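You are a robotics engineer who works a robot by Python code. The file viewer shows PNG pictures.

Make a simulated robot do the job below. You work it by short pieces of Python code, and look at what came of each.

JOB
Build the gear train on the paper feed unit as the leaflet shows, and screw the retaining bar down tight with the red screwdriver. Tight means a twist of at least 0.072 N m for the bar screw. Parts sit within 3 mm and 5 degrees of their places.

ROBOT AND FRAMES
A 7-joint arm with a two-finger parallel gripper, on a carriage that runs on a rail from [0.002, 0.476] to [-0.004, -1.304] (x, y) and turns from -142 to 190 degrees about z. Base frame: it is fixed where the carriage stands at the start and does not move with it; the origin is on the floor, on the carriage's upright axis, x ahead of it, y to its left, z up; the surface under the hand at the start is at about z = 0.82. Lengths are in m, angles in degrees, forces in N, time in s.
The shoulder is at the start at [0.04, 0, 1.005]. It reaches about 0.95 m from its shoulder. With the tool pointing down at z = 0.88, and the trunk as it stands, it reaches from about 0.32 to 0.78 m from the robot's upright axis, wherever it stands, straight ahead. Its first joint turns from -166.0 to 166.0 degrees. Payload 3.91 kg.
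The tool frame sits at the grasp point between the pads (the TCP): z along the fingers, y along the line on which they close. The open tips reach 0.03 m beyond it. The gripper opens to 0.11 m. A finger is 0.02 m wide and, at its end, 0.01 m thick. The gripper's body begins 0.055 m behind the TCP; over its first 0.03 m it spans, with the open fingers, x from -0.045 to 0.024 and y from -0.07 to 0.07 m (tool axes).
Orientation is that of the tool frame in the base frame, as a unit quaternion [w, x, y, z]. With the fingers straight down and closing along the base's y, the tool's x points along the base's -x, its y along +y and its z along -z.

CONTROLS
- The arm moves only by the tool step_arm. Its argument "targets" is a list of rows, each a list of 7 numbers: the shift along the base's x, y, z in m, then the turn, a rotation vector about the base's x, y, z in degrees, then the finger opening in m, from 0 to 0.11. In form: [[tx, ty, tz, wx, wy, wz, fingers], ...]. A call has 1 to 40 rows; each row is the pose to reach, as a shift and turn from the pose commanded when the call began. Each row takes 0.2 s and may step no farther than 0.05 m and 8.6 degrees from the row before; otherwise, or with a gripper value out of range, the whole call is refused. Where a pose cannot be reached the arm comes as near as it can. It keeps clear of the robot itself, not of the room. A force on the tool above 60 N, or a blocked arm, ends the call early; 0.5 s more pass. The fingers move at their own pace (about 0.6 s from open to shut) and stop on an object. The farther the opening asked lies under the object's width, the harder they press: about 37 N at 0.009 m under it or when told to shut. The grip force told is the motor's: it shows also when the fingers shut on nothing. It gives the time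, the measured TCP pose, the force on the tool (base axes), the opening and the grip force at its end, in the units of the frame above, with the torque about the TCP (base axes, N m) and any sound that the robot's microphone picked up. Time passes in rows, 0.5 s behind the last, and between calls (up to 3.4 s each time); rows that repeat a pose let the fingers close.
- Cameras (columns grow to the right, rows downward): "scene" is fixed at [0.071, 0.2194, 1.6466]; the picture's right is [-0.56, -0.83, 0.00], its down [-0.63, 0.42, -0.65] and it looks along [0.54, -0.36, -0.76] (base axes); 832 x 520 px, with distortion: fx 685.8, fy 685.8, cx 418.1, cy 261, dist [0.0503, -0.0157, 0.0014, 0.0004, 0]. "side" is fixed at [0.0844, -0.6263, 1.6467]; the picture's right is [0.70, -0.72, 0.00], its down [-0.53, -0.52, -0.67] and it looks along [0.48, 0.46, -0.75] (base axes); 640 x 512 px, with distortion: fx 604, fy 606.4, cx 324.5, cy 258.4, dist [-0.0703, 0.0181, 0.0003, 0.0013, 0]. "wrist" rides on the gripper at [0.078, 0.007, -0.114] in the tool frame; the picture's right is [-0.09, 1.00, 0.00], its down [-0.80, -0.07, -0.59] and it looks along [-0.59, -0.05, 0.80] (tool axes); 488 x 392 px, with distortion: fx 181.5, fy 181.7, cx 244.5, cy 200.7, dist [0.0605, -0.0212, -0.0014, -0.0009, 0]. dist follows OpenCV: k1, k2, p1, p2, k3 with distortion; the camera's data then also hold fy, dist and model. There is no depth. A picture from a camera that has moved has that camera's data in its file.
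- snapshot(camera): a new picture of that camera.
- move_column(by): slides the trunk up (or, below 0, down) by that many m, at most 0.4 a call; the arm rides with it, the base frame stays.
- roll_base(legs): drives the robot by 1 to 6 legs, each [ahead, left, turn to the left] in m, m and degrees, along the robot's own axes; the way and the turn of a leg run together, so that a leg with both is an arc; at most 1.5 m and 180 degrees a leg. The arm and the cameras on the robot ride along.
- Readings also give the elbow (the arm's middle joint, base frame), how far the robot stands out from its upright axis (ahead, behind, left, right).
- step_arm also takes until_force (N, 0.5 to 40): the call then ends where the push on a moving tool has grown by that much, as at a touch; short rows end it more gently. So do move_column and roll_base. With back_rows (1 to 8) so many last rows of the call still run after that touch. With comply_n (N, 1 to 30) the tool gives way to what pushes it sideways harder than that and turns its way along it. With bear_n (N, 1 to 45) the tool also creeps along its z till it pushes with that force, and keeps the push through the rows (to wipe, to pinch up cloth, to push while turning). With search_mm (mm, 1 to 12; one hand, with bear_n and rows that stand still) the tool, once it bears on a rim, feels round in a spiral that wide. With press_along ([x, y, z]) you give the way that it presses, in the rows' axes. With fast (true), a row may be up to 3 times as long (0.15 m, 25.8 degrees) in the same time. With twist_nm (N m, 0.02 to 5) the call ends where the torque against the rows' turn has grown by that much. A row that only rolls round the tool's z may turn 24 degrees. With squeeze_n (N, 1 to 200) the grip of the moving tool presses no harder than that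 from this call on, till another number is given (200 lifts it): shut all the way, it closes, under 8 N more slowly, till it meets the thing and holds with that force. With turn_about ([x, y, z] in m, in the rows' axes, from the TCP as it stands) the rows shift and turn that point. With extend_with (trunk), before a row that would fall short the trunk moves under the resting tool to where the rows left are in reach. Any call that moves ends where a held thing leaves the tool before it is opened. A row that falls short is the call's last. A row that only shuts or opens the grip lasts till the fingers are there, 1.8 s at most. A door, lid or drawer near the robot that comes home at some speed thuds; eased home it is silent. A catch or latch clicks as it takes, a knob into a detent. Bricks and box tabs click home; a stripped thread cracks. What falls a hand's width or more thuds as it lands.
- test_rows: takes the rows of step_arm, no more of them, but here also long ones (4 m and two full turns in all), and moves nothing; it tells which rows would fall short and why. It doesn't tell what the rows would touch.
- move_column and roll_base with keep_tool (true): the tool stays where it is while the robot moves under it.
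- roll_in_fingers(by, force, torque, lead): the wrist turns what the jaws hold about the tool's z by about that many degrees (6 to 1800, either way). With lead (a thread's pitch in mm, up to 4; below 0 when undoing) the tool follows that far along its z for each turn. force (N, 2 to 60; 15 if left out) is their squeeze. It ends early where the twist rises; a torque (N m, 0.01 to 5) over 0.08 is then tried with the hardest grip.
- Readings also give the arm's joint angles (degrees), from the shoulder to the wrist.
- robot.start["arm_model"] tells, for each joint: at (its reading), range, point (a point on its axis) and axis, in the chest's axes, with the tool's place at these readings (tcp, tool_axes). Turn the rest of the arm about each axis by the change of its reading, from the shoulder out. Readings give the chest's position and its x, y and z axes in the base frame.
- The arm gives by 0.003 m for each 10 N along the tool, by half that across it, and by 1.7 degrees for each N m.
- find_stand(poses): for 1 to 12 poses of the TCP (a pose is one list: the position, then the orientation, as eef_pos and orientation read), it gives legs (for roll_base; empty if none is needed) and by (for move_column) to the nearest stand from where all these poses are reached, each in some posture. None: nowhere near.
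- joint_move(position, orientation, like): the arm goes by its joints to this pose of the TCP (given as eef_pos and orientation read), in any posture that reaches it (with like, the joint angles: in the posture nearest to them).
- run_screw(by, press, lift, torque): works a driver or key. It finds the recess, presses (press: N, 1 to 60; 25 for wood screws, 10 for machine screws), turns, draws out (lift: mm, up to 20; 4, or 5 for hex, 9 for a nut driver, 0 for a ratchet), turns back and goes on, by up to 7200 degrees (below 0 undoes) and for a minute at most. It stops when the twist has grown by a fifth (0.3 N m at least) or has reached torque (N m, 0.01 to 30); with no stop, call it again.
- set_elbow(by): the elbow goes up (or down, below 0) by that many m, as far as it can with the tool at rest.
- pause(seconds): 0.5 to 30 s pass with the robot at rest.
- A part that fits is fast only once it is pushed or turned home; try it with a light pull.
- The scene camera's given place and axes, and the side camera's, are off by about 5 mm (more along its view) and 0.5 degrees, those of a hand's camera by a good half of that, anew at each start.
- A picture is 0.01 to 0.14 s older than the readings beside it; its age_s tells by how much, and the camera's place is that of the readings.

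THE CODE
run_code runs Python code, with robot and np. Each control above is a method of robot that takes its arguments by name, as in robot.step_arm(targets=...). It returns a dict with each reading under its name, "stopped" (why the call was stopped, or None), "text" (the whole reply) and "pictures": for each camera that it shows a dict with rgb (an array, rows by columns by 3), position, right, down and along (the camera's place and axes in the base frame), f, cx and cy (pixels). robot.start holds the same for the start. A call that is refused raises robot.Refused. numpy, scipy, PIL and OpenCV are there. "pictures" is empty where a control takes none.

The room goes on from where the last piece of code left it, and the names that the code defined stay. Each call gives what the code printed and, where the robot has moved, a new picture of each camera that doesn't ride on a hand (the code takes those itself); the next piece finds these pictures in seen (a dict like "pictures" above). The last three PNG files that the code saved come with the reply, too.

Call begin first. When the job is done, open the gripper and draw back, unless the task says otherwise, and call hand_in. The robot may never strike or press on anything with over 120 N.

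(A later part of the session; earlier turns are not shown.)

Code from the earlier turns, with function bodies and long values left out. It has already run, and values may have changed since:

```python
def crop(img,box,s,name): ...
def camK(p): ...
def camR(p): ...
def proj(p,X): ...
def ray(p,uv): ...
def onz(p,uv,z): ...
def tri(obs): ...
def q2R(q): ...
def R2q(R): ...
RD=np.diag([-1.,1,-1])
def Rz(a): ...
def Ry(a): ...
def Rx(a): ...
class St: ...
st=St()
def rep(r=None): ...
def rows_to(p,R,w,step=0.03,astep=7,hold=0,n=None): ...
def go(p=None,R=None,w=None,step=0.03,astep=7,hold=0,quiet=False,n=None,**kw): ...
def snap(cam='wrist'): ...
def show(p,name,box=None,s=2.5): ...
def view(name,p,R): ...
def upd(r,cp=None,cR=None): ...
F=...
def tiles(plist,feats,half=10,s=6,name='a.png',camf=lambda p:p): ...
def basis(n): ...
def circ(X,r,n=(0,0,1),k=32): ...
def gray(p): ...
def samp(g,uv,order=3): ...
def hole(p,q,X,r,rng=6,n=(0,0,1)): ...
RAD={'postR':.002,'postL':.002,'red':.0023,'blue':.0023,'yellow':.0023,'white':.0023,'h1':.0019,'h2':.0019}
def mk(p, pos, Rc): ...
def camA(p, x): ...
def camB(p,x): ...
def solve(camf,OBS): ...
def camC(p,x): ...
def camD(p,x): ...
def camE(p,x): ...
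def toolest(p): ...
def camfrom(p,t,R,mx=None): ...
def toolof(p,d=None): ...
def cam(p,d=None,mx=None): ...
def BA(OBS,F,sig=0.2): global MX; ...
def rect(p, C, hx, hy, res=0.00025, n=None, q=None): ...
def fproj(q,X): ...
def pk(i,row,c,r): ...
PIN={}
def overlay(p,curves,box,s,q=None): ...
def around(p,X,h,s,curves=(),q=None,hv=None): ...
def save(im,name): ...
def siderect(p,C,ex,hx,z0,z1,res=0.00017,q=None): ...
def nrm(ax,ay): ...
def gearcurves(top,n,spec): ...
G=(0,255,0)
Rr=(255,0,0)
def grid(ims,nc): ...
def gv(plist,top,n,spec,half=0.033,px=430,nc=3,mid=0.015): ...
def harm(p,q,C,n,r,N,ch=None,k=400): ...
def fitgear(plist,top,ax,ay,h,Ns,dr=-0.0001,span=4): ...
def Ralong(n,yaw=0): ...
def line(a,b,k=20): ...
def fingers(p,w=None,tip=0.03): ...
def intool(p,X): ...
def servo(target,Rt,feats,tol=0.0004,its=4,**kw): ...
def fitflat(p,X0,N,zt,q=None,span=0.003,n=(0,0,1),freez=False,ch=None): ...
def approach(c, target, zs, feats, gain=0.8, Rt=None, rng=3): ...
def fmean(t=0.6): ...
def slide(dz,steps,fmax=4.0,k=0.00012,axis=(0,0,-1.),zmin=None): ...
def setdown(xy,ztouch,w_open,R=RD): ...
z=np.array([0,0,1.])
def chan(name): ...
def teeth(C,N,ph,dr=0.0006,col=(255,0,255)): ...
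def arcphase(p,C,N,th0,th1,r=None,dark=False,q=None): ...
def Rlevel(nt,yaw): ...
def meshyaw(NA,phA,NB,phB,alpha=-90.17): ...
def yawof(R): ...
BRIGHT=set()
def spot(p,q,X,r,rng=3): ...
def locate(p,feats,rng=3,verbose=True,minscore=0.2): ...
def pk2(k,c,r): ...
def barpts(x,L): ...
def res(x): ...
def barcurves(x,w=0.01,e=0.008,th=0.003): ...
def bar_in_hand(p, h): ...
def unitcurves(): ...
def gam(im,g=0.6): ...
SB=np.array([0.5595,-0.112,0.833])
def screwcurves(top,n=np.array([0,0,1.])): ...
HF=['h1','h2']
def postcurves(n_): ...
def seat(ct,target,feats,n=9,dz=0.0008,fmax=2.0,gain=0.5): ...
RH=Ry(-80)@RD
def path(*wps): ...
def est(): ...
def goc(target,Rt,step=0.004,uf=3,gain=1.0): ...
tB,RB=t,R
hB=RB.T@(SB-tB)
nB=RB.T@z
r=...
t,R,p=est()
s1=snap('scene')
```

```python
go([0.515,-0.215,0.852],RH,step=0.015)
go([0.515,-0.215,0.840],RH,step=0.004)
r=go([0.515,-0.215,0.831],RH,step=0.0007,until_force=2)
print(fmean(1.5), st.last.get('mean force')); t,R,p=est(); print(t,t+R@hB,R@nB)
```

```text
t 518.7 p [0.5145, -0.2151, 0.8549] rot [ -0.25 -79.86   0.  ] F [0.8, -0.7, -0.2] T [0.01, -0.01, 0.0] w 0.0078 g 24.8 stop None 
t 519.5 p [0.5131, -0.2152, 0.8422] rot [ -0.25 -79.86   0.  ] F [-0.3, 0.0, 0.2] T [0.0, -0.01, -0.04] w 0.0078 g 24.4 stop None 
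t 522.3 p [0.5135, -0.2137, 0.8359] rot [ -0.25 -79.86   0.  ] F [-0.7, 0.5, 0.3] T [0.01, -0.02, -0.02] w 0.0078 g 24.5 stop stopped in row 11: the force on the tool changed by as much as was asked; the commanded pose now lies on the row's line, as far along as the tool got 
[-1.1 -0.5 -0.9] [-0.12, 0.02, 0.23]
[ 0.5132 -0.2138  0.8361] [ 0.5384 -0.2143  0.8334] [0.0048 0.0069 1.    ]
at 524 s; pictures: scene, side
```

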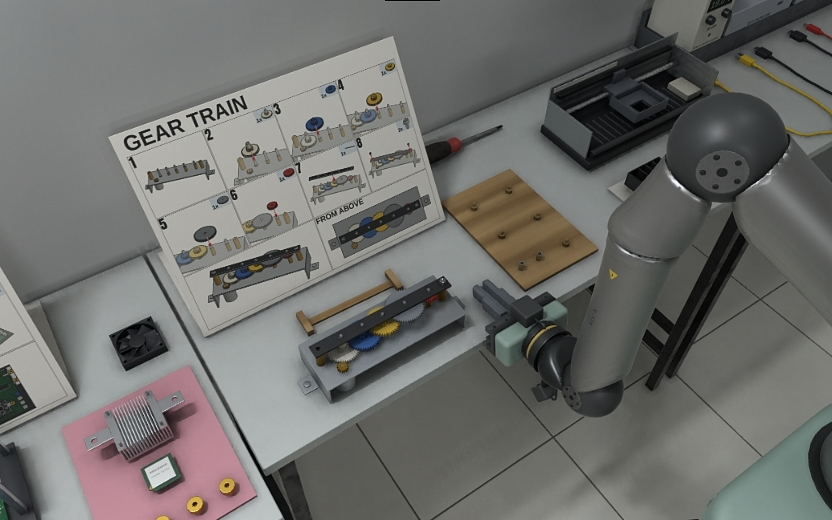

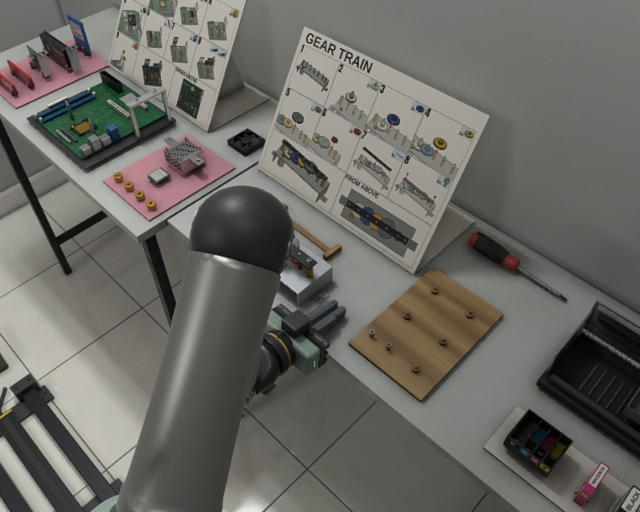

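```python
for i in range(3):
    go(st.cp+[0,0,-0.0003],n=1,quiet=True); fmean(1.2); mf=st.last['mean force']; print(mf)
    if mf[2]>0.5: break
t,R,p=est(); SB2=t+R@hB; SB2[2]=0.833; print(SB2)
go(w=0.011,hold=1); go(w=0.03,hold=2)
s1=snap('scene'); crop(s1['rgb'],(440,250,540,330),10,'b.png')
go(st.cp+[-0.02,0,0.004],step=0.004); go(st.cp+[-0.03,0,0.05],step=0.015)
s1=snap('scene'); crop(s1['rgb'],(440,250,540,330),10,'a.png')
```

```text
[0.07, -0.04, 0.14]
[0.03, -0.07, 2.95]
[ 0.5397 -0.2147  0.833 ]
t 527.3 p [0.5139, -0.2152, 0.8363] rot [ -0.25 -80.02   0.  ] F [0.3, -0.9, -0.1] T [0.0, 0.02, 0.02] w 0.0111 g 0.0 stop None 
t 528.3 p [0.5139, -0.2152, 0.8363] rot [ -0.25 -80.02   0.  ] F [-0.1, -0.1, -0.1] T [-0.02, 0.01, 0.0] w 0.0299 g 0.0 stop None 
t 529.8 p [0.4941, -0.2157, 0.8388] rot [ -0.25 -80.02   0.  ] F [0.1, 0.5, 0.7] T [0.02, -0.01, -0.03] w 0.0299 g 0.1 stop None 
t 531.1 p [0.4615, -0.2133, 0.8902] rot [ -0.25 -80.02   0.  ] F [-0.8, -0.7, 0.2] T [-0.01, -0.02, 0.01] w 0.0299 g 0.0 stop None
at 531 s; pictures: scene, side, b.png, a.png
```

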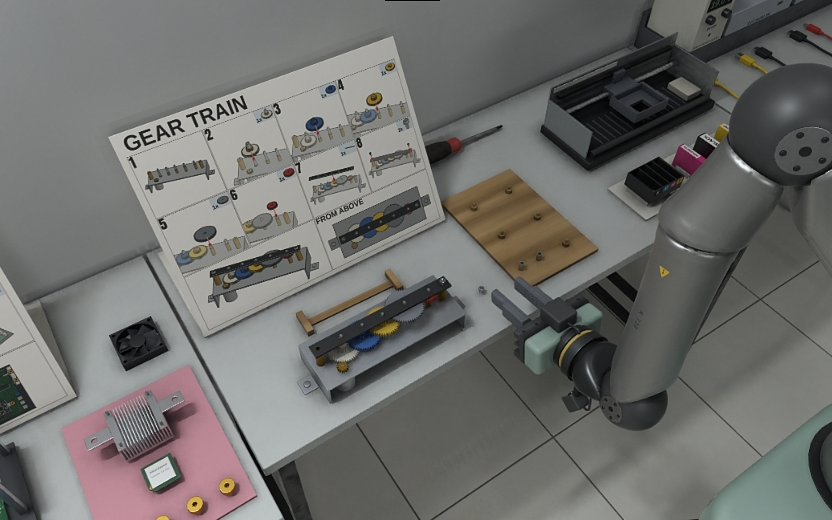

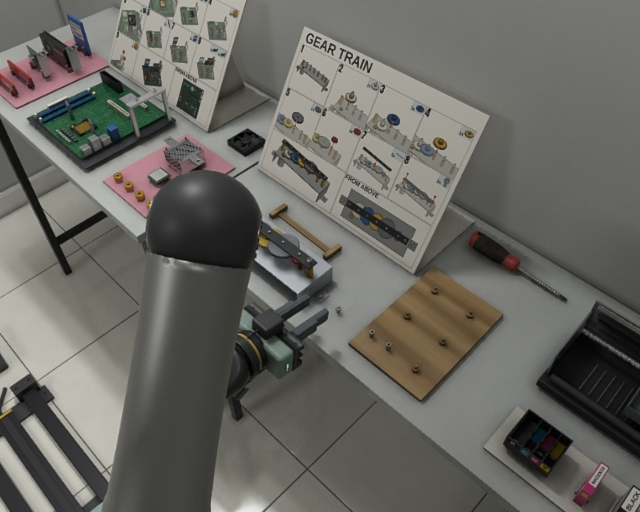

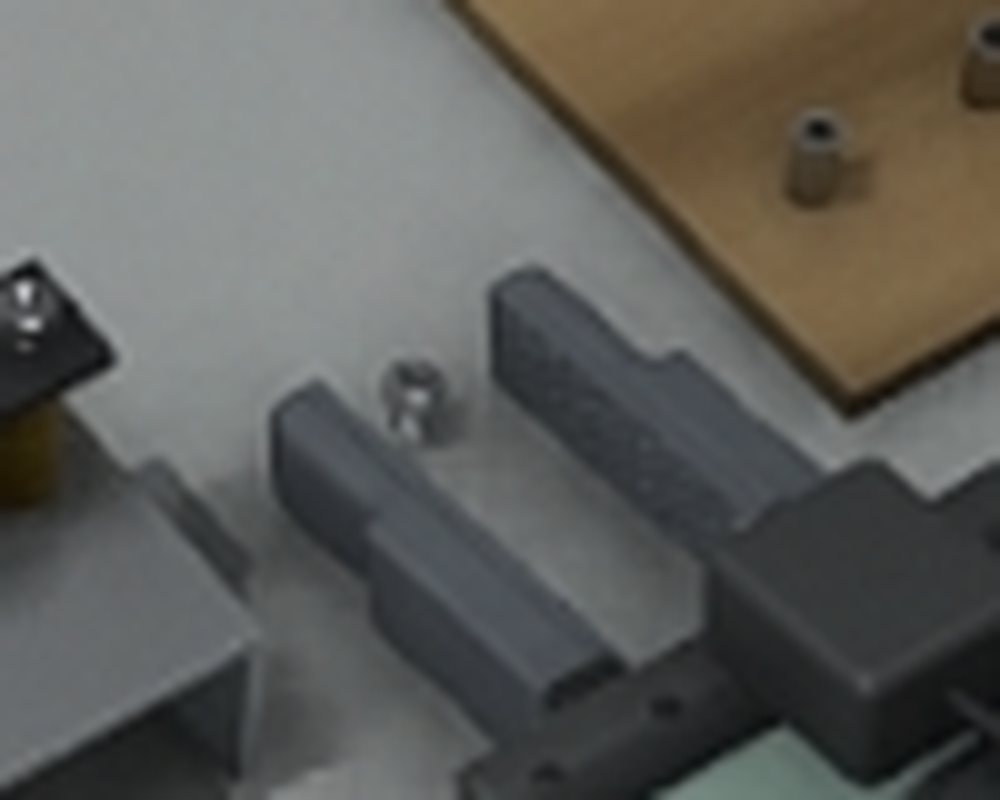

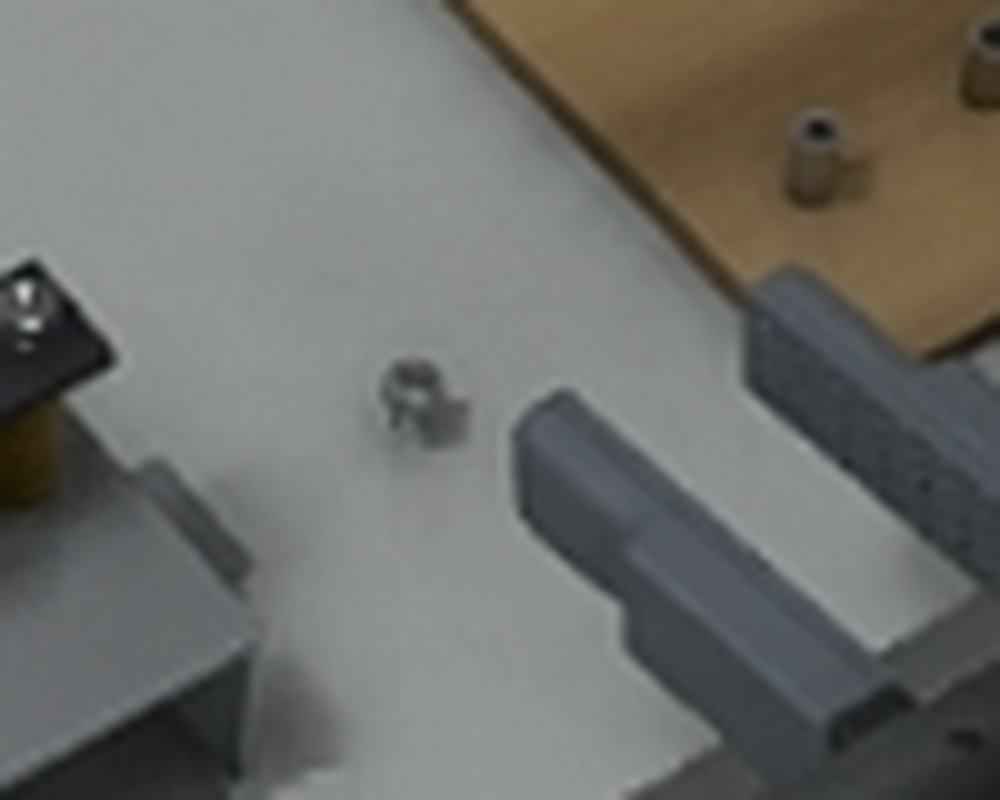

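```python
go([0.47,-0.16,0.96],Ry(-70)@RD,quiet=True); go([0.53,-0.20,0.99],RD); go([0.53,-0.42,0.99],RD,quiet=True)
r=robot.roll_base(legs=[[0,0.24,0]]); upd(r); rep(r); print(r['robot x, y, heading'],r['joint angles'])
go([0.60,-0.215,0.92],RD,w=0.02,hold=2); p1=snap(); locate(p1,HF,rng=4)
go(np.r_[SB2[:2],0.885],RD,hold=2); p=snap(); locate(p,HF,rng=4)
save(np.hstack([gam(around(s_,SB2,16,19,screwcurves(SB2))) for s_ in (p1,p)]),'a.png')
```

```text
t 535.2 p [0.53, -0.2009, 0.9907] rot [-0.23 -0.11  0.23] F [-1.2, 1.2, -0.3] T [-0.02, -0.01, -0.01] w 0.0299 g 0.0 stop None 
t 539.4 p [0.5304, -0.183, 0.9921] rot [-0.23 -0.11  0.11] F [-0.1, 0.5, -0.3] T [0.0, -0.01, -0.03] w 0.0299 g 0.0 stop None 
[0.0023, -0.1841, 0.0] [31.0, 23.9, 40.3, 101.7, -17.8, 60.7, 15.6]
t 541.2 p [0.5968, -0.215, 0.9204] rot [-0.34  0.    0.  ] F [0.2, -0.2, 0.6] T [0.0, 0.01, 0.0] w 0.0209 g 0.1 stop None 
loc [('h1', 0.56), ('h2', 0.84)] d [ 0.08  0.41 -0.24] res 0.11
t 542.4 p [0.5379, -0.2143, 0.8848] rot [-0.34  0.    0.  ] F [0.4, 0.8, 0.6] T [-0.02, 0.0, 0.0] w 0.0209 g 0.1 stop None 
loc [('h1', 0.35), ('h2', 0.82)] d [ 0.   -0.45  0.08] res 0.1
at 542 s; pictures: scene, side, a.png
```

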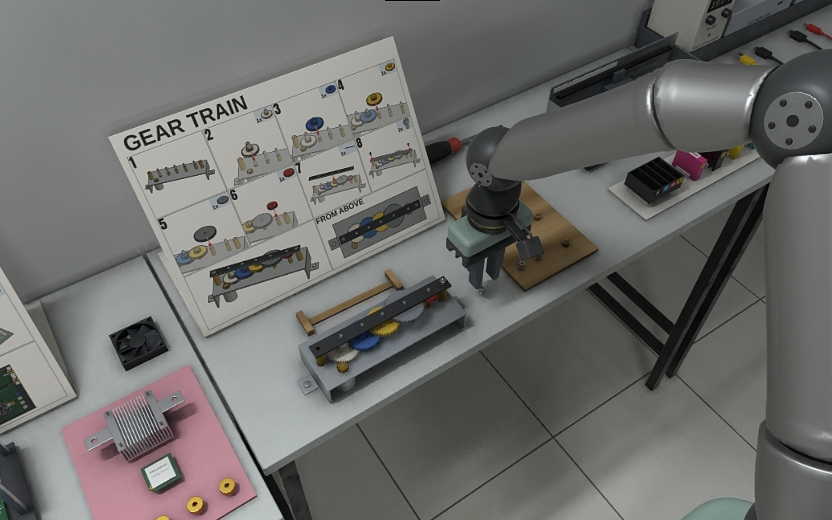

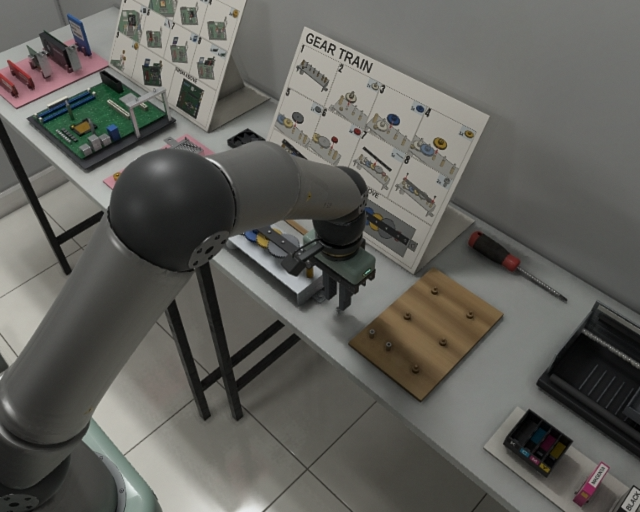

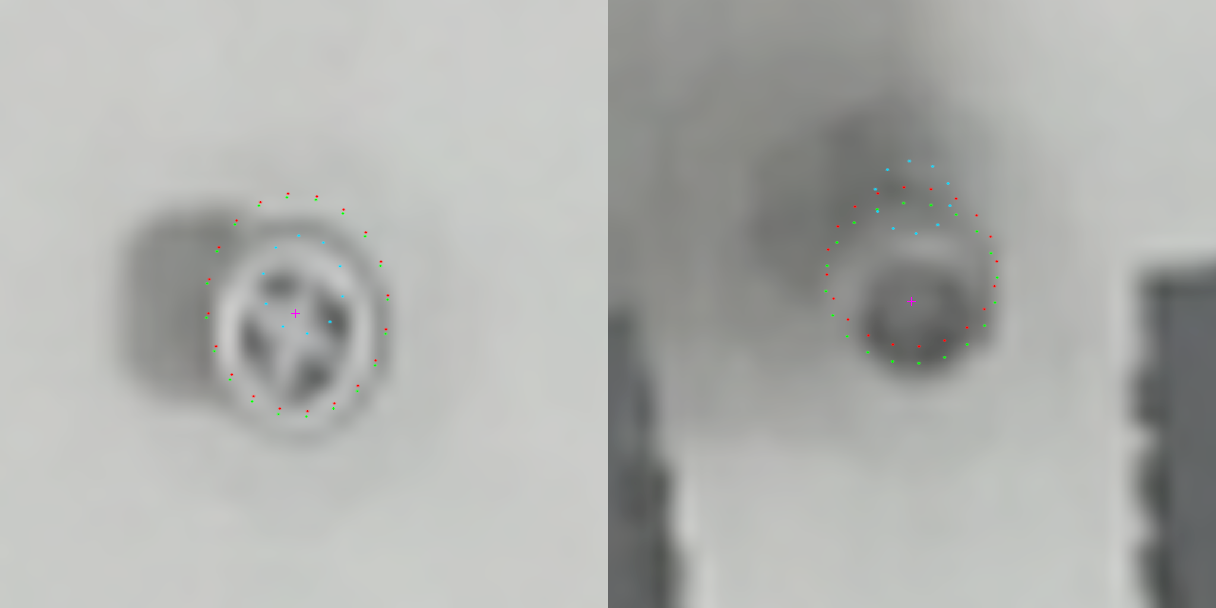

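```python
SB2=np.array([0.5406,-0.2147,0.833])
p=approach(np.zeros(3),SB2,[0.876,0.869,0.864,0.861,0.859,0.8575,0.8572],HF,Rt=RD,gain=0.6)
for i in range(4):
    t,R=toolof(p); e=SB2-t; e[2]=0.8572-t[2]
    if abs(e[1])<0.0004 and abs(e[0])<0.0008: break
    go(st.cp+e*0.6,quiet=True,n=2); p=snap(); locate(p,HF,verbose=False); print(intool(p,SB2)*1000)
print(intool(p,SB2)*1000); pre=p
go(w=0.0,hold=3,squeeze_n=12)
p=snap(); locate(p,HF); hs=intool(p,SB2); print(hs*1000); ns=toolof(p)[1].T@z
save(np.hstack([gam(overlay(s_,screwcurves(SB2),(228,155,262,190),18)) for s_ in (pre,p)]),'b.png')
ct=hs-ns*0.0128
go(st.cp+[0,0,0.03],step=0.01,quiet=True); go([0.545,-0.21,0.965],quiet=True)
Rt=Rlevel(ns,0); go([0.545,0.0535,0.965],Rt,quiet=True)
go(np.r_[F['postL'][:2],0.905]-Rt@ct,Rt,hold=1)
LF=['p1','p2','p3','p4']
p=snap(); t,R=locate(p,LF)
save(gam(overlay(p,screwcurves(t+R@hs)+postcurves('postL'),(95,140,265,200),7.7)),'a.png')
```

```text
at z 0.8848 err [ 2.55 -0.14] rot err [ 0.31  0.05 -0.03] F [0.4, 0.8, 0.6]
 at z 0.8761 err [ 0.87 -0.43] rot err [-0.12  0.12 -0.01] F [1.1, -0.3, -0.2]
 at z 0.8687 err [ 0.28 -1.87] rot err [-0.14  0.16 -0.03] F [0.2, 0.7, -0.3]
 at z 0.8635 err [-0.42 -0.95] rot err [ 0.27 -0.15 -0.05] F [-0.1, -0.6, -0.4]
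 at z 0.8618 err [-0.59 -0.47] rot err [ 0.22 -0.1  -0.03] F [0.0, -0.8, -0.1]
 at z 0.8587 err [-0.08  0.52] rot err [-0.11  0.26  0.  ] F [-1.0, 0.3, 0.9]
 at z 0.8586 err [ 0.53 -0.01] rot err [-0.19  0.23 -0.01] F [0.7, 0.4, -0.3]
 at z 0.8564 err [ 0.86 -0.54] rot err [-0.04 -0.59 -0.09] F [0.7, -0.4, -0.4]
[-0.117   0.3996 24.2144]
[-0.117   0.3996 24.2144]
t 549.5 p [0.5414, -0.2152, 0.857] rot [0.   0.46 0.11] F [-0.3, 0.1, -0.5] T [0.02, -0.04, 0.01] w 0.008 g 25.5 stop None 
loc [('h1', 0.47), ('h2', 0.73)] d [-0.77 -0.35 -0.23] res 0.11
[-0.0837  0.4783 24.1721]
t 554.5 p [0.543, 0.0567, 0.9415] rot [0.   0.57 0.11] F [0.6, 0.7, -1.2] T [0.03, 0.0, 0.0] w 0.008 g 25.7 stop None 
loc [('p1', 0.2), ('p2', 0.28), ('p3', 0.2)] d [ 0.64 -0.21  0.31] res 0.13
at 554 s; pictures: scene, side, b.png, a.png
```

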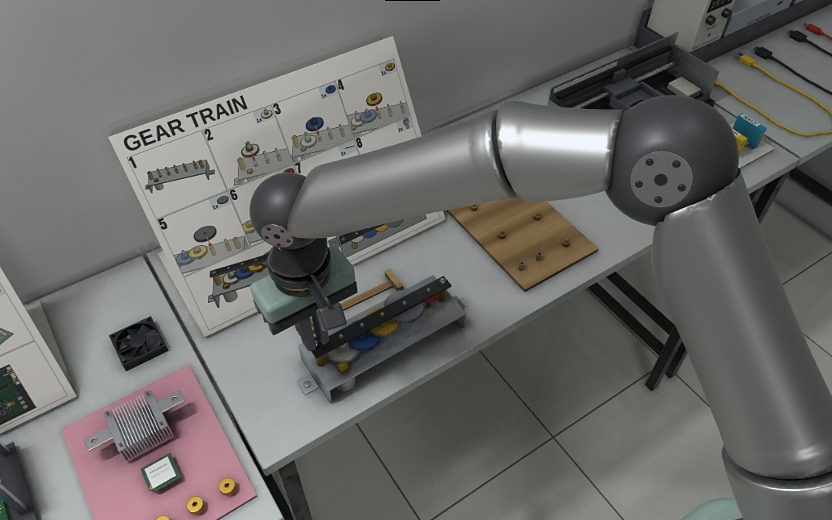

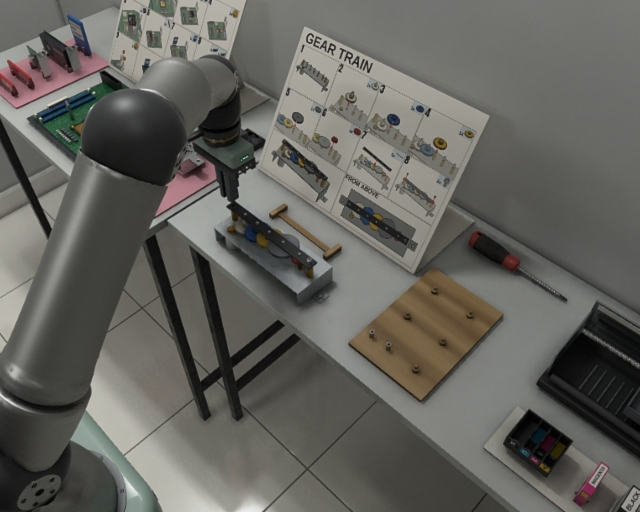

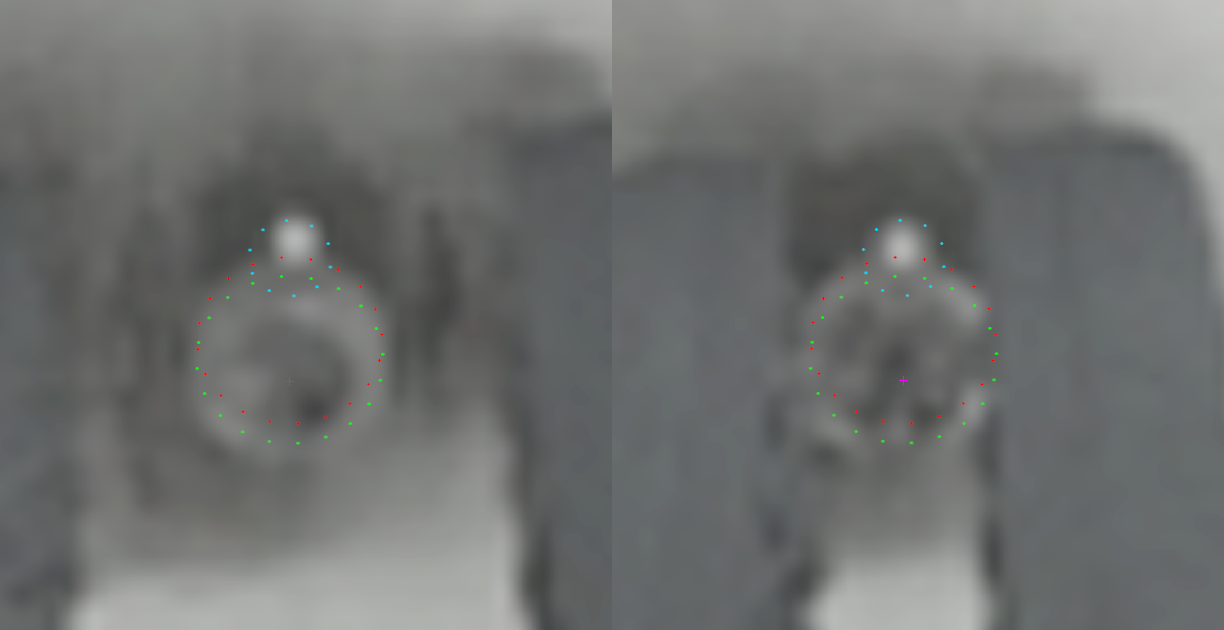

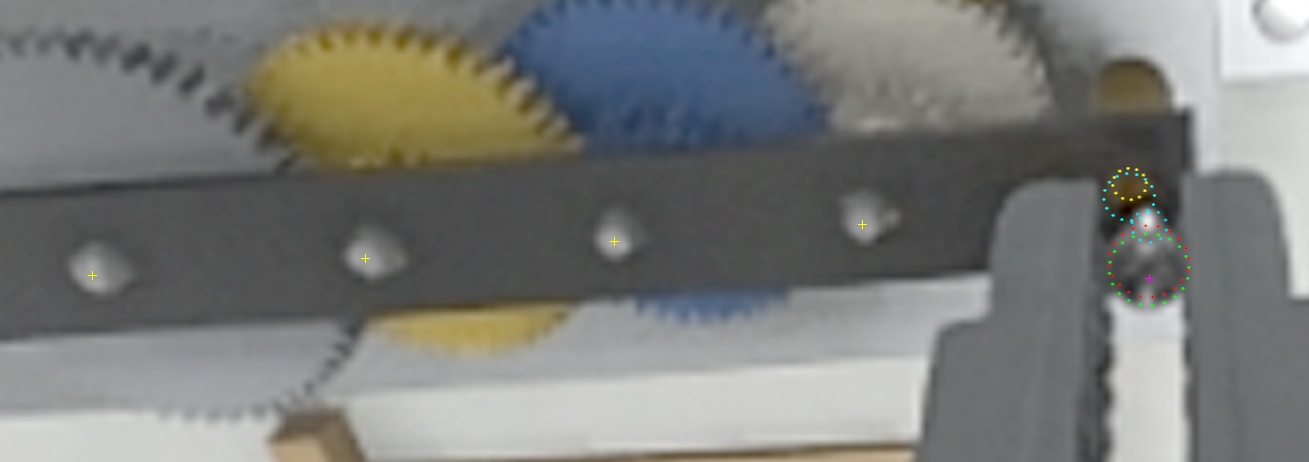

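```python
for k in PIN: F['q%d'%k]=np.r_[PIN[k][:2],0.8918]; RAD['q%d'%k]=0.0027; BRIGHT.add('q%d'%k)
LF=['q1','q2','q3','q4']; ct=ct+[-0.0001,-0.0002,0]
t,R=locate(p,LF)
C0=np.array([0.5200,0.0339,0.8643])
save(gam(overlay(p,postcurves('postL')+[(circ(C0,0.008),G),(line([0.503,0.0665,0.856],[0.503,-0.05,0.856],50),Rr),(line([0.503,0.0665,0.856],[0.587,0.0665,0.856],30),Rr)],(165,95,285,200),9)),'b.png')
p=approach(ct,F['postL'],[0.901,0.898,0.8955,0.8935,0.892],LF,Rt=Rt,gain=0.6)
p=seat(ct,F['postL'],LF,n=14)
t,R=toolof(p)
save(gam(overlay(p,screwcurves(t+R@hs)+postcurves('postL'),(165,140,285,200),11)),'a.png')
```

```text
loc [('q1', 0.23), ('q2', 0.27), ('q3', 0.25), ('q4', 0.26)] d [ 0.65 -0.15 -0.01] res 0.22
 at z 0.9040 err [ 2.33 -2.67] rot err [ 0.01 -0.05 -0.07] F [0.6, 0.7, -1.2]
 at z 0.9021 err [ 0.87 -0.32] rot err [-0.07  0.02 -0.09] F [-0.9, 0.2, 1.2]
 at z 0.8974 err [ 0.51 -0.08] rot err [-0.11  0.02 -0.1 ] F [0.5, 0.4, 0.9]
 at z 0.8967 err [ 0.08 -1.24] rot err [-0.12  0.02 -0.02] F [0.5, -0.4, -0.4]
 at z 0.8928 err [-2.01  0.1 ] rot err [-0.04 -0.02  0.03] F [0.4, 0.1, 0.1]
 at z 0.8911 err [-0.81  0.81] rot err [-0.02  0.03 -0.1 ] F [-1.3, -0.4, 0.1]
  tip z 0.8911 err [-0.75  0.78] F [ 0.8 -0.3  0.1] T [0.03, 0.0, 0.0]
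  tip z 0.8907 err [ 0.38 -0.1 ] F [-1.4 -1.6  0.2] T [0.01, -0.02, 0.0]
  tip z 0.8908 err [ 0.39 -0.11] F [-0.5 -0.1  0.4] T [0.02, 0.02, -0.02]
  tip z 0.8898 err [1.02 0.9 ] F [ 1.2 -0.2  0. ] T [-0.02, 0.02, 0.04]
  tip z 0.8886 err [-0.45  0.51] F [ 0.5 -0.6 -0.6] T [-0.01, 0.0, 0.01]
  tip z 0.8875 err [-0.53 -0.56] F [ 0.2 -0.5 -0.1] T [0.01, -0.02, -0.01]
  tip z 0.8862 err [-0.62 -0.25] F [-0.4  0.   0.2] T [-0.02, -0.03, -0.01]
  tip z 0.8878 err [ 0.18 -0.16] F [-0.8 -0.6  0.1] T [0.01, 0.01, -0.02]
  tip z 0.8857 err [-0.26  0.34] F [-0.3 -0.8  0.6] T [-0.03, 0.02, 0.02]
  tip z 0.8850 err [-0.15 -0.09] F [0.3 0.7 0.7] T [0.01, 0.01, 0.01]
  tip z 0.8839 err [ 0.07 -0.54] F [ 0.4  2.6 -0.4] T [0.02, -0.03, 0.0]
  tip z 0.8840 err [ 0.14 -0.59] F [1.9 1.6 2.6] T [0.06, -0.03, 0.0]
at 572 s; pictures: scene, side, b.png, a.png
```

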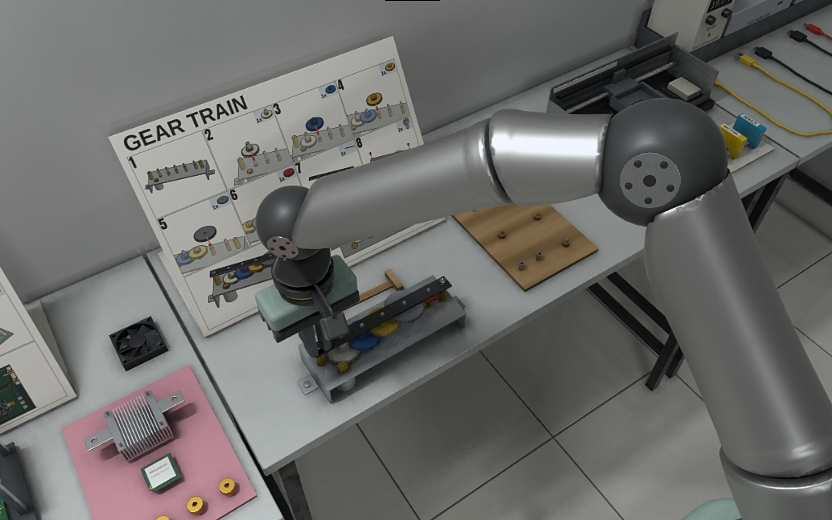

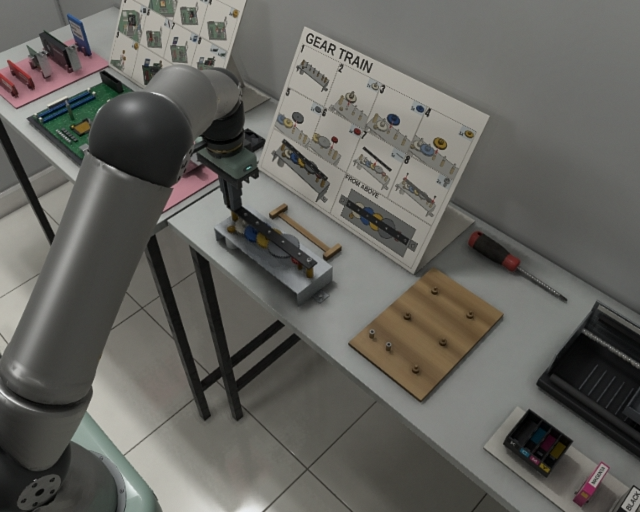

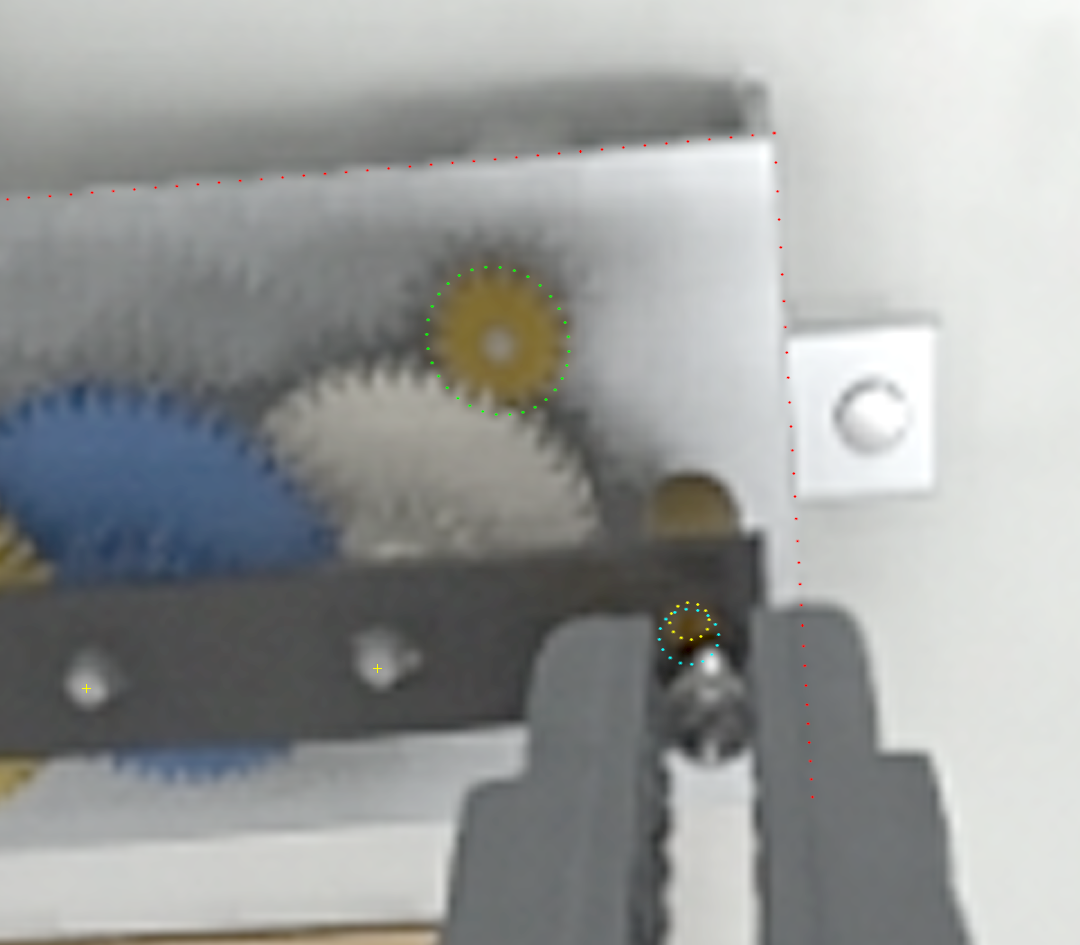

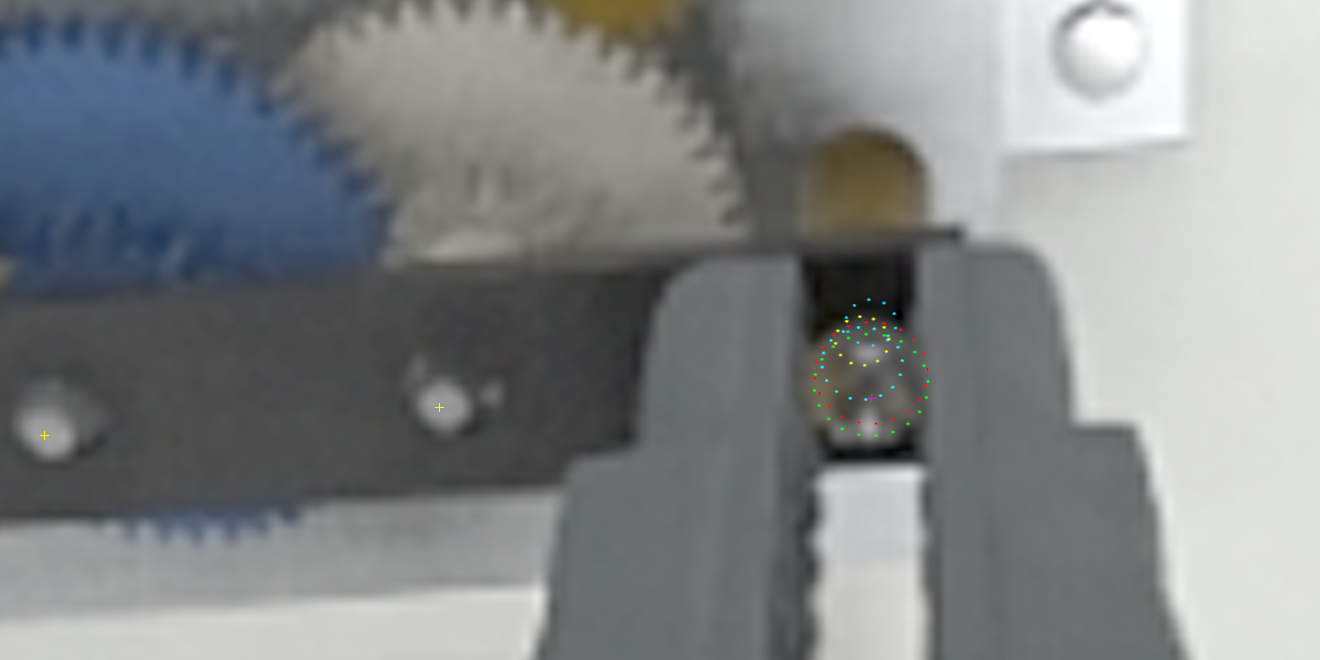

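```python
import inspect
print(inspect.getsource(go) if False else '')
print(st.p, st.cp, st.w)
p=snap('wrist')
show(p,'w0.png',(0,0,488,392),2)
```

```text
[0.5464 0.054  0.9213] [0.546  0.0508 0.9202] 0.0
at 572 s; pictures: w0.png
```

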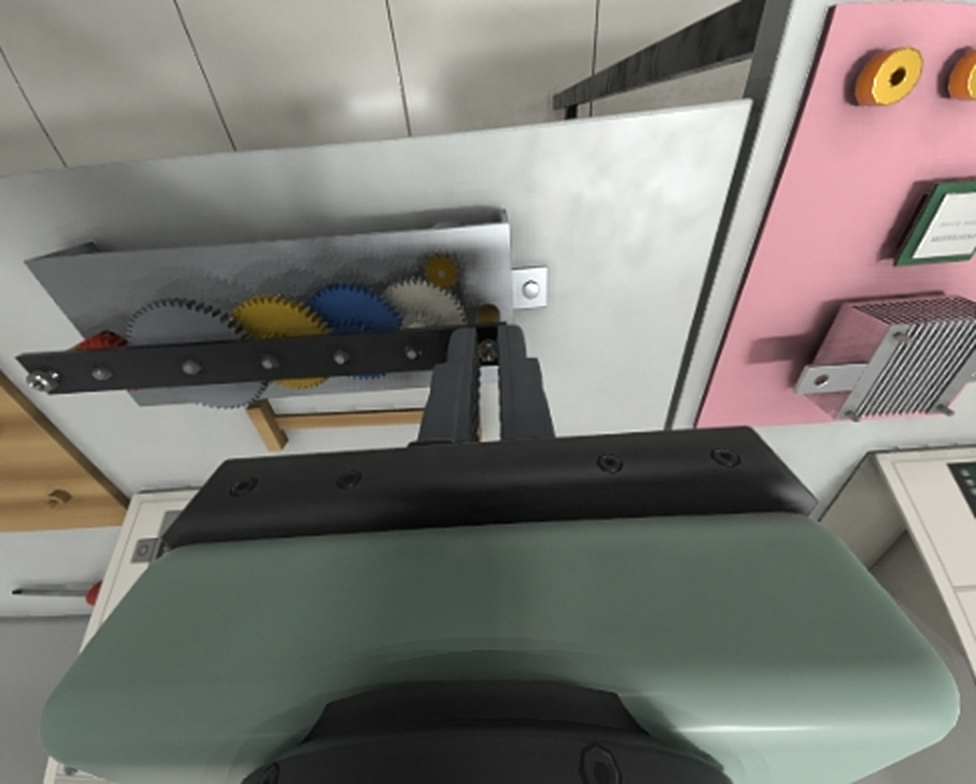

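```python
go(st.cp+np.array([0.0004,0.0003,0.0005]),hold=2)
print(st.last.get('mean force'), st.last.get('force'))
go(w=0.016,hold=3)
p=snap('wrist')
show(p,'w0.png',(200,140,290,210),10)
```

```text
t 572.4 p [0.5464, 0.054, 0.9213] rot [0.23 0.46 0.  ] F [1.3, 1.4, 2.0] T [0.02, -0.04, 0.02] w 0.008 g 26.0 stop None 
[1.27, 2.25, 2.09] [1.3, 1.4, 2.0]
t 573.8 p [0.5461, 0.0518, 0.9213] rot [-0.23  0.69  0.  ] F [0.0, -1.1, -0.9] T [0.0, 0.0, -0.04] w 0.0158 g 0.1 stop None
at 574 s; pictures: scene, side, w0.png
```

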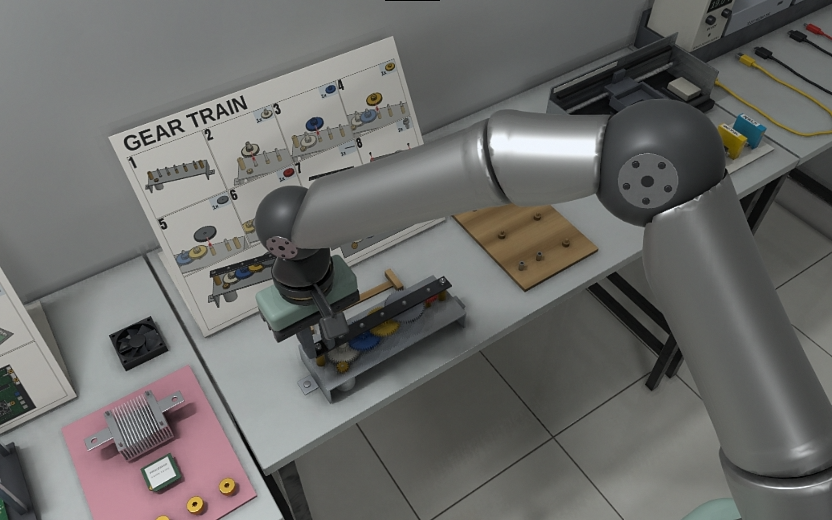

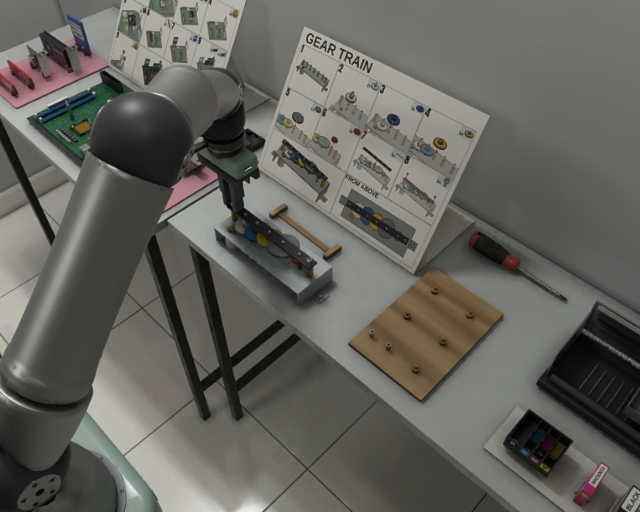

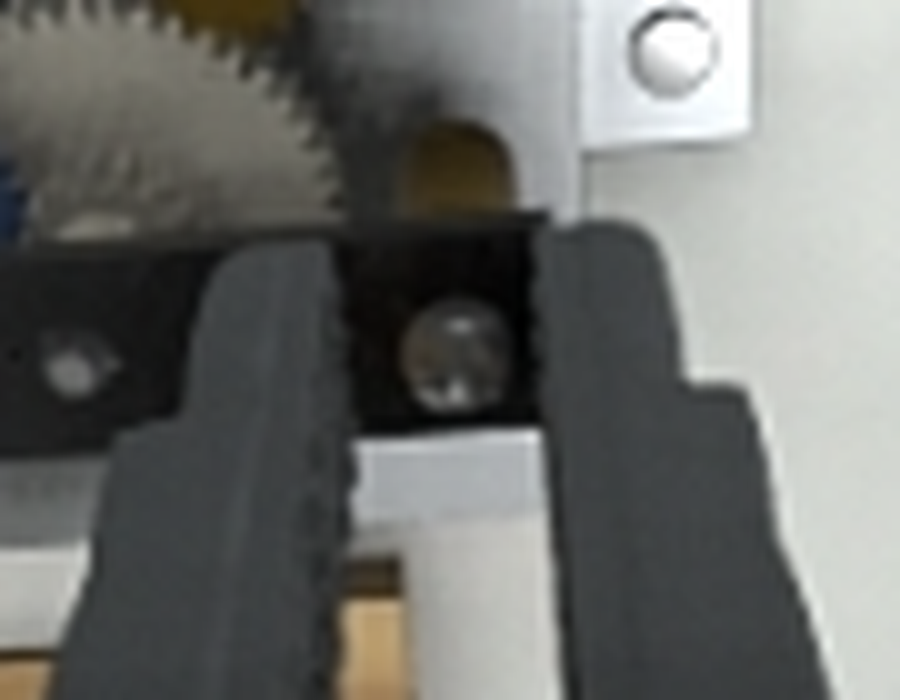

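```python
go(st.cp+np.array([0,0.0015,0.0]),hold=1)
go(st.cp+np.array([0,0,0.02]),step=0.005,hold=1)
go(w=0.05,hold=2)
p=snap('wrist')
show(p,'w0.png',(0,100,330,260),4)
```

```text
t 574.4 p [0.5449, 0.0555, 0.9208] rot [-0.23  0.69  0.  ] F [0.5, -0.1, 0.1] T [0.02, 0.0, -0.01] w 0.0158 g 0.0 stop None 
t 575.6 p [0.5461, 0.0543, 0.941] rot [-0.11  0.57  0.  ] F [-0.2, -0.2, 0.6] T [0.02, -0.01, 0.03] w 0.0158 g 0.1 stop None 
t 576.6 p [0.5462, 0.0543, 0.9409] rot [-0.11  0.69  0.  ] F [0.7, 1.2, 0.2] T [0.01, 0.01, -0.03] w 0.0499 g 0.0 stop None
at 577 s; pictures: scene, side, w0.png
```

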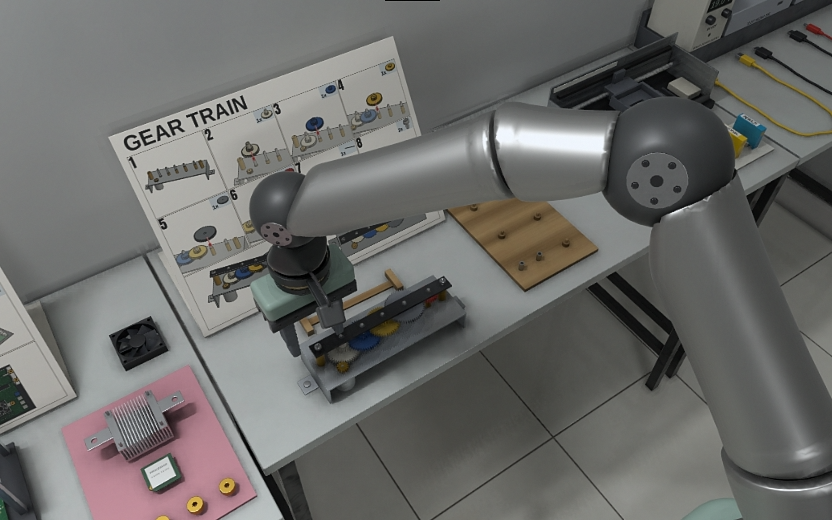

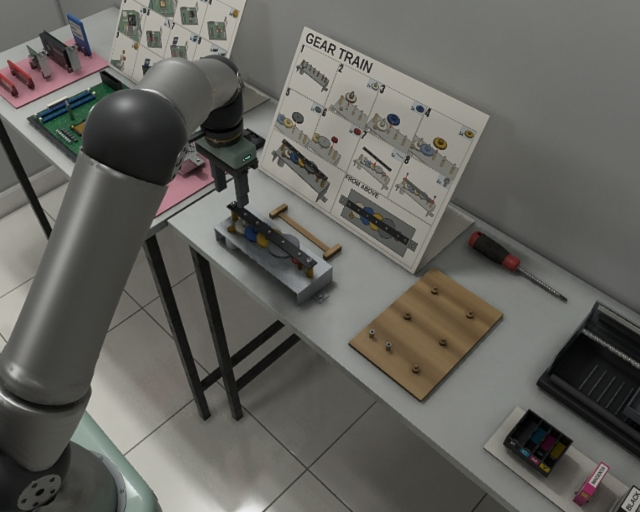

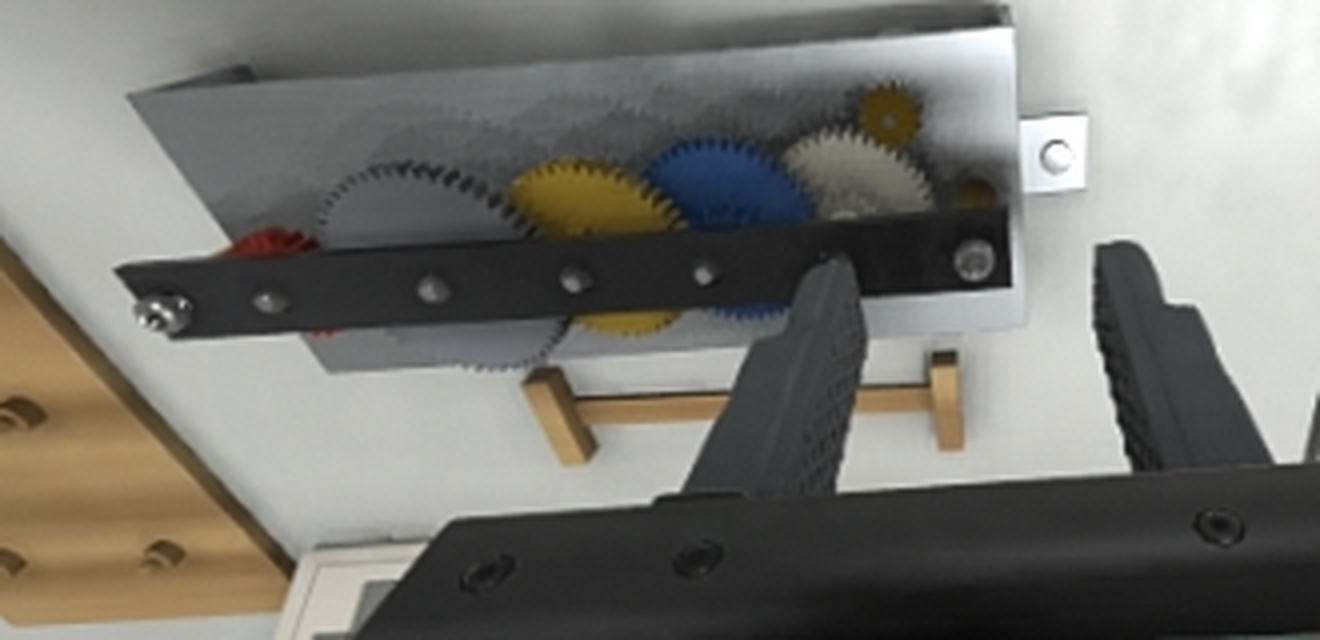

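```python
go(np.array([0.50,0.0,1.05]),RD,hold=1)
print(st.last.keys())
for k in st.last:
    if k not in ('pictures','text'): print(k, st.last[k])
print(robot.start['arm_model'])
```

```text
t 578.0 p [0.4997, 0.0005, 1.05] rot [0.   0.11 0.  ] F [-0.3, 0.4, -1.0] T [0.0, 0.02, 0.02] w 0.0499 g 0.0 stop None 
dict_keys(['stopped', 'text', 'time', 'eef_pos', 'orientation', 'force', 'wrist_torque', 'width', 'grip_force', 'joint angles', 'elbow', "joints allow a turn about the tool's z of", 'trunk travel left (down, up)', 'robot x, y, heading', 'stands out', 'chest position', 'chest axes', 'pictures'])
stopped None
time 578.0
eef_pos [0.4997, 0.0005, 1.05]
orientation [-0.001, 0.0, 1.0, 0.0]
force [-0.3, 0.4, -1.0]
wrist_torque [0.0, 0.02, 0.02]
width 0.0499
grip_force 0.0
joint angles [11.6, 22.0, 43.5, 95.0, -15.9, 69.5, 35.4]
elbow [0.2076, -0.1956, 1.3482]
joints allow a turn about the tool's z of [150.0, -250.0]
trunk travel left (down, up) [-0.451, 0.139]
robot x, y, heading [-0.003, -0.1844, -0.2]
stands out [0.555, 0.209, 0.872, 1.328]
chest position [-0.0013, -0.1852, 1.0052]
chest axes [[1.0, 0.0003, -0.0001], [-0.0003, 1.0, -0.0001], [0.0001, 0.0001, 1.0]]
{'at': [19.79, 14.98, -10.84, 81.07, 2.8, 84.19, -30.58], 'range': [[-164.0, 164.0], [-84.0, 118.0], [-147.0, 147.0], [2.0, 147.0], [-164.0, 164.0], [-115.0, 115.0], [-172.0, 172.0]], 'point': [[0.04, 0.0, -0.16], [0.04, 0.0, 0.0], [0.0677, -0.01, 0.1101], [0.1638, -0.0521, 0.3575], [0.2667, -0.1107, 0.3834], [0.4764, -0.2345, 0.3588], [0.4764, -0.2345, 0.2888]], 'axis': [[0.0, 0.0, -1.0], [0.3386, 0.9409, 0.0], [0.2432, -0.0875, 0.966], [0.5035, 0.8626, -0.0486], [0.8568, -0.5057, -0.1008], [0.5083, 0.8612, 0.0], [0.0004, -0.0002, -1.0]], 'slides': [False, False, False, False, False, False, False], 'tcp': [0.4765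, -0.2345, 0.1538], 'tool_axes': [[-1.0, -0.0005, -0.0004], [-0.0005, 1.0, -0.0002], [0.0004, -0.0002, -1.0]]}
at 578 s; pictures: scene, side
```

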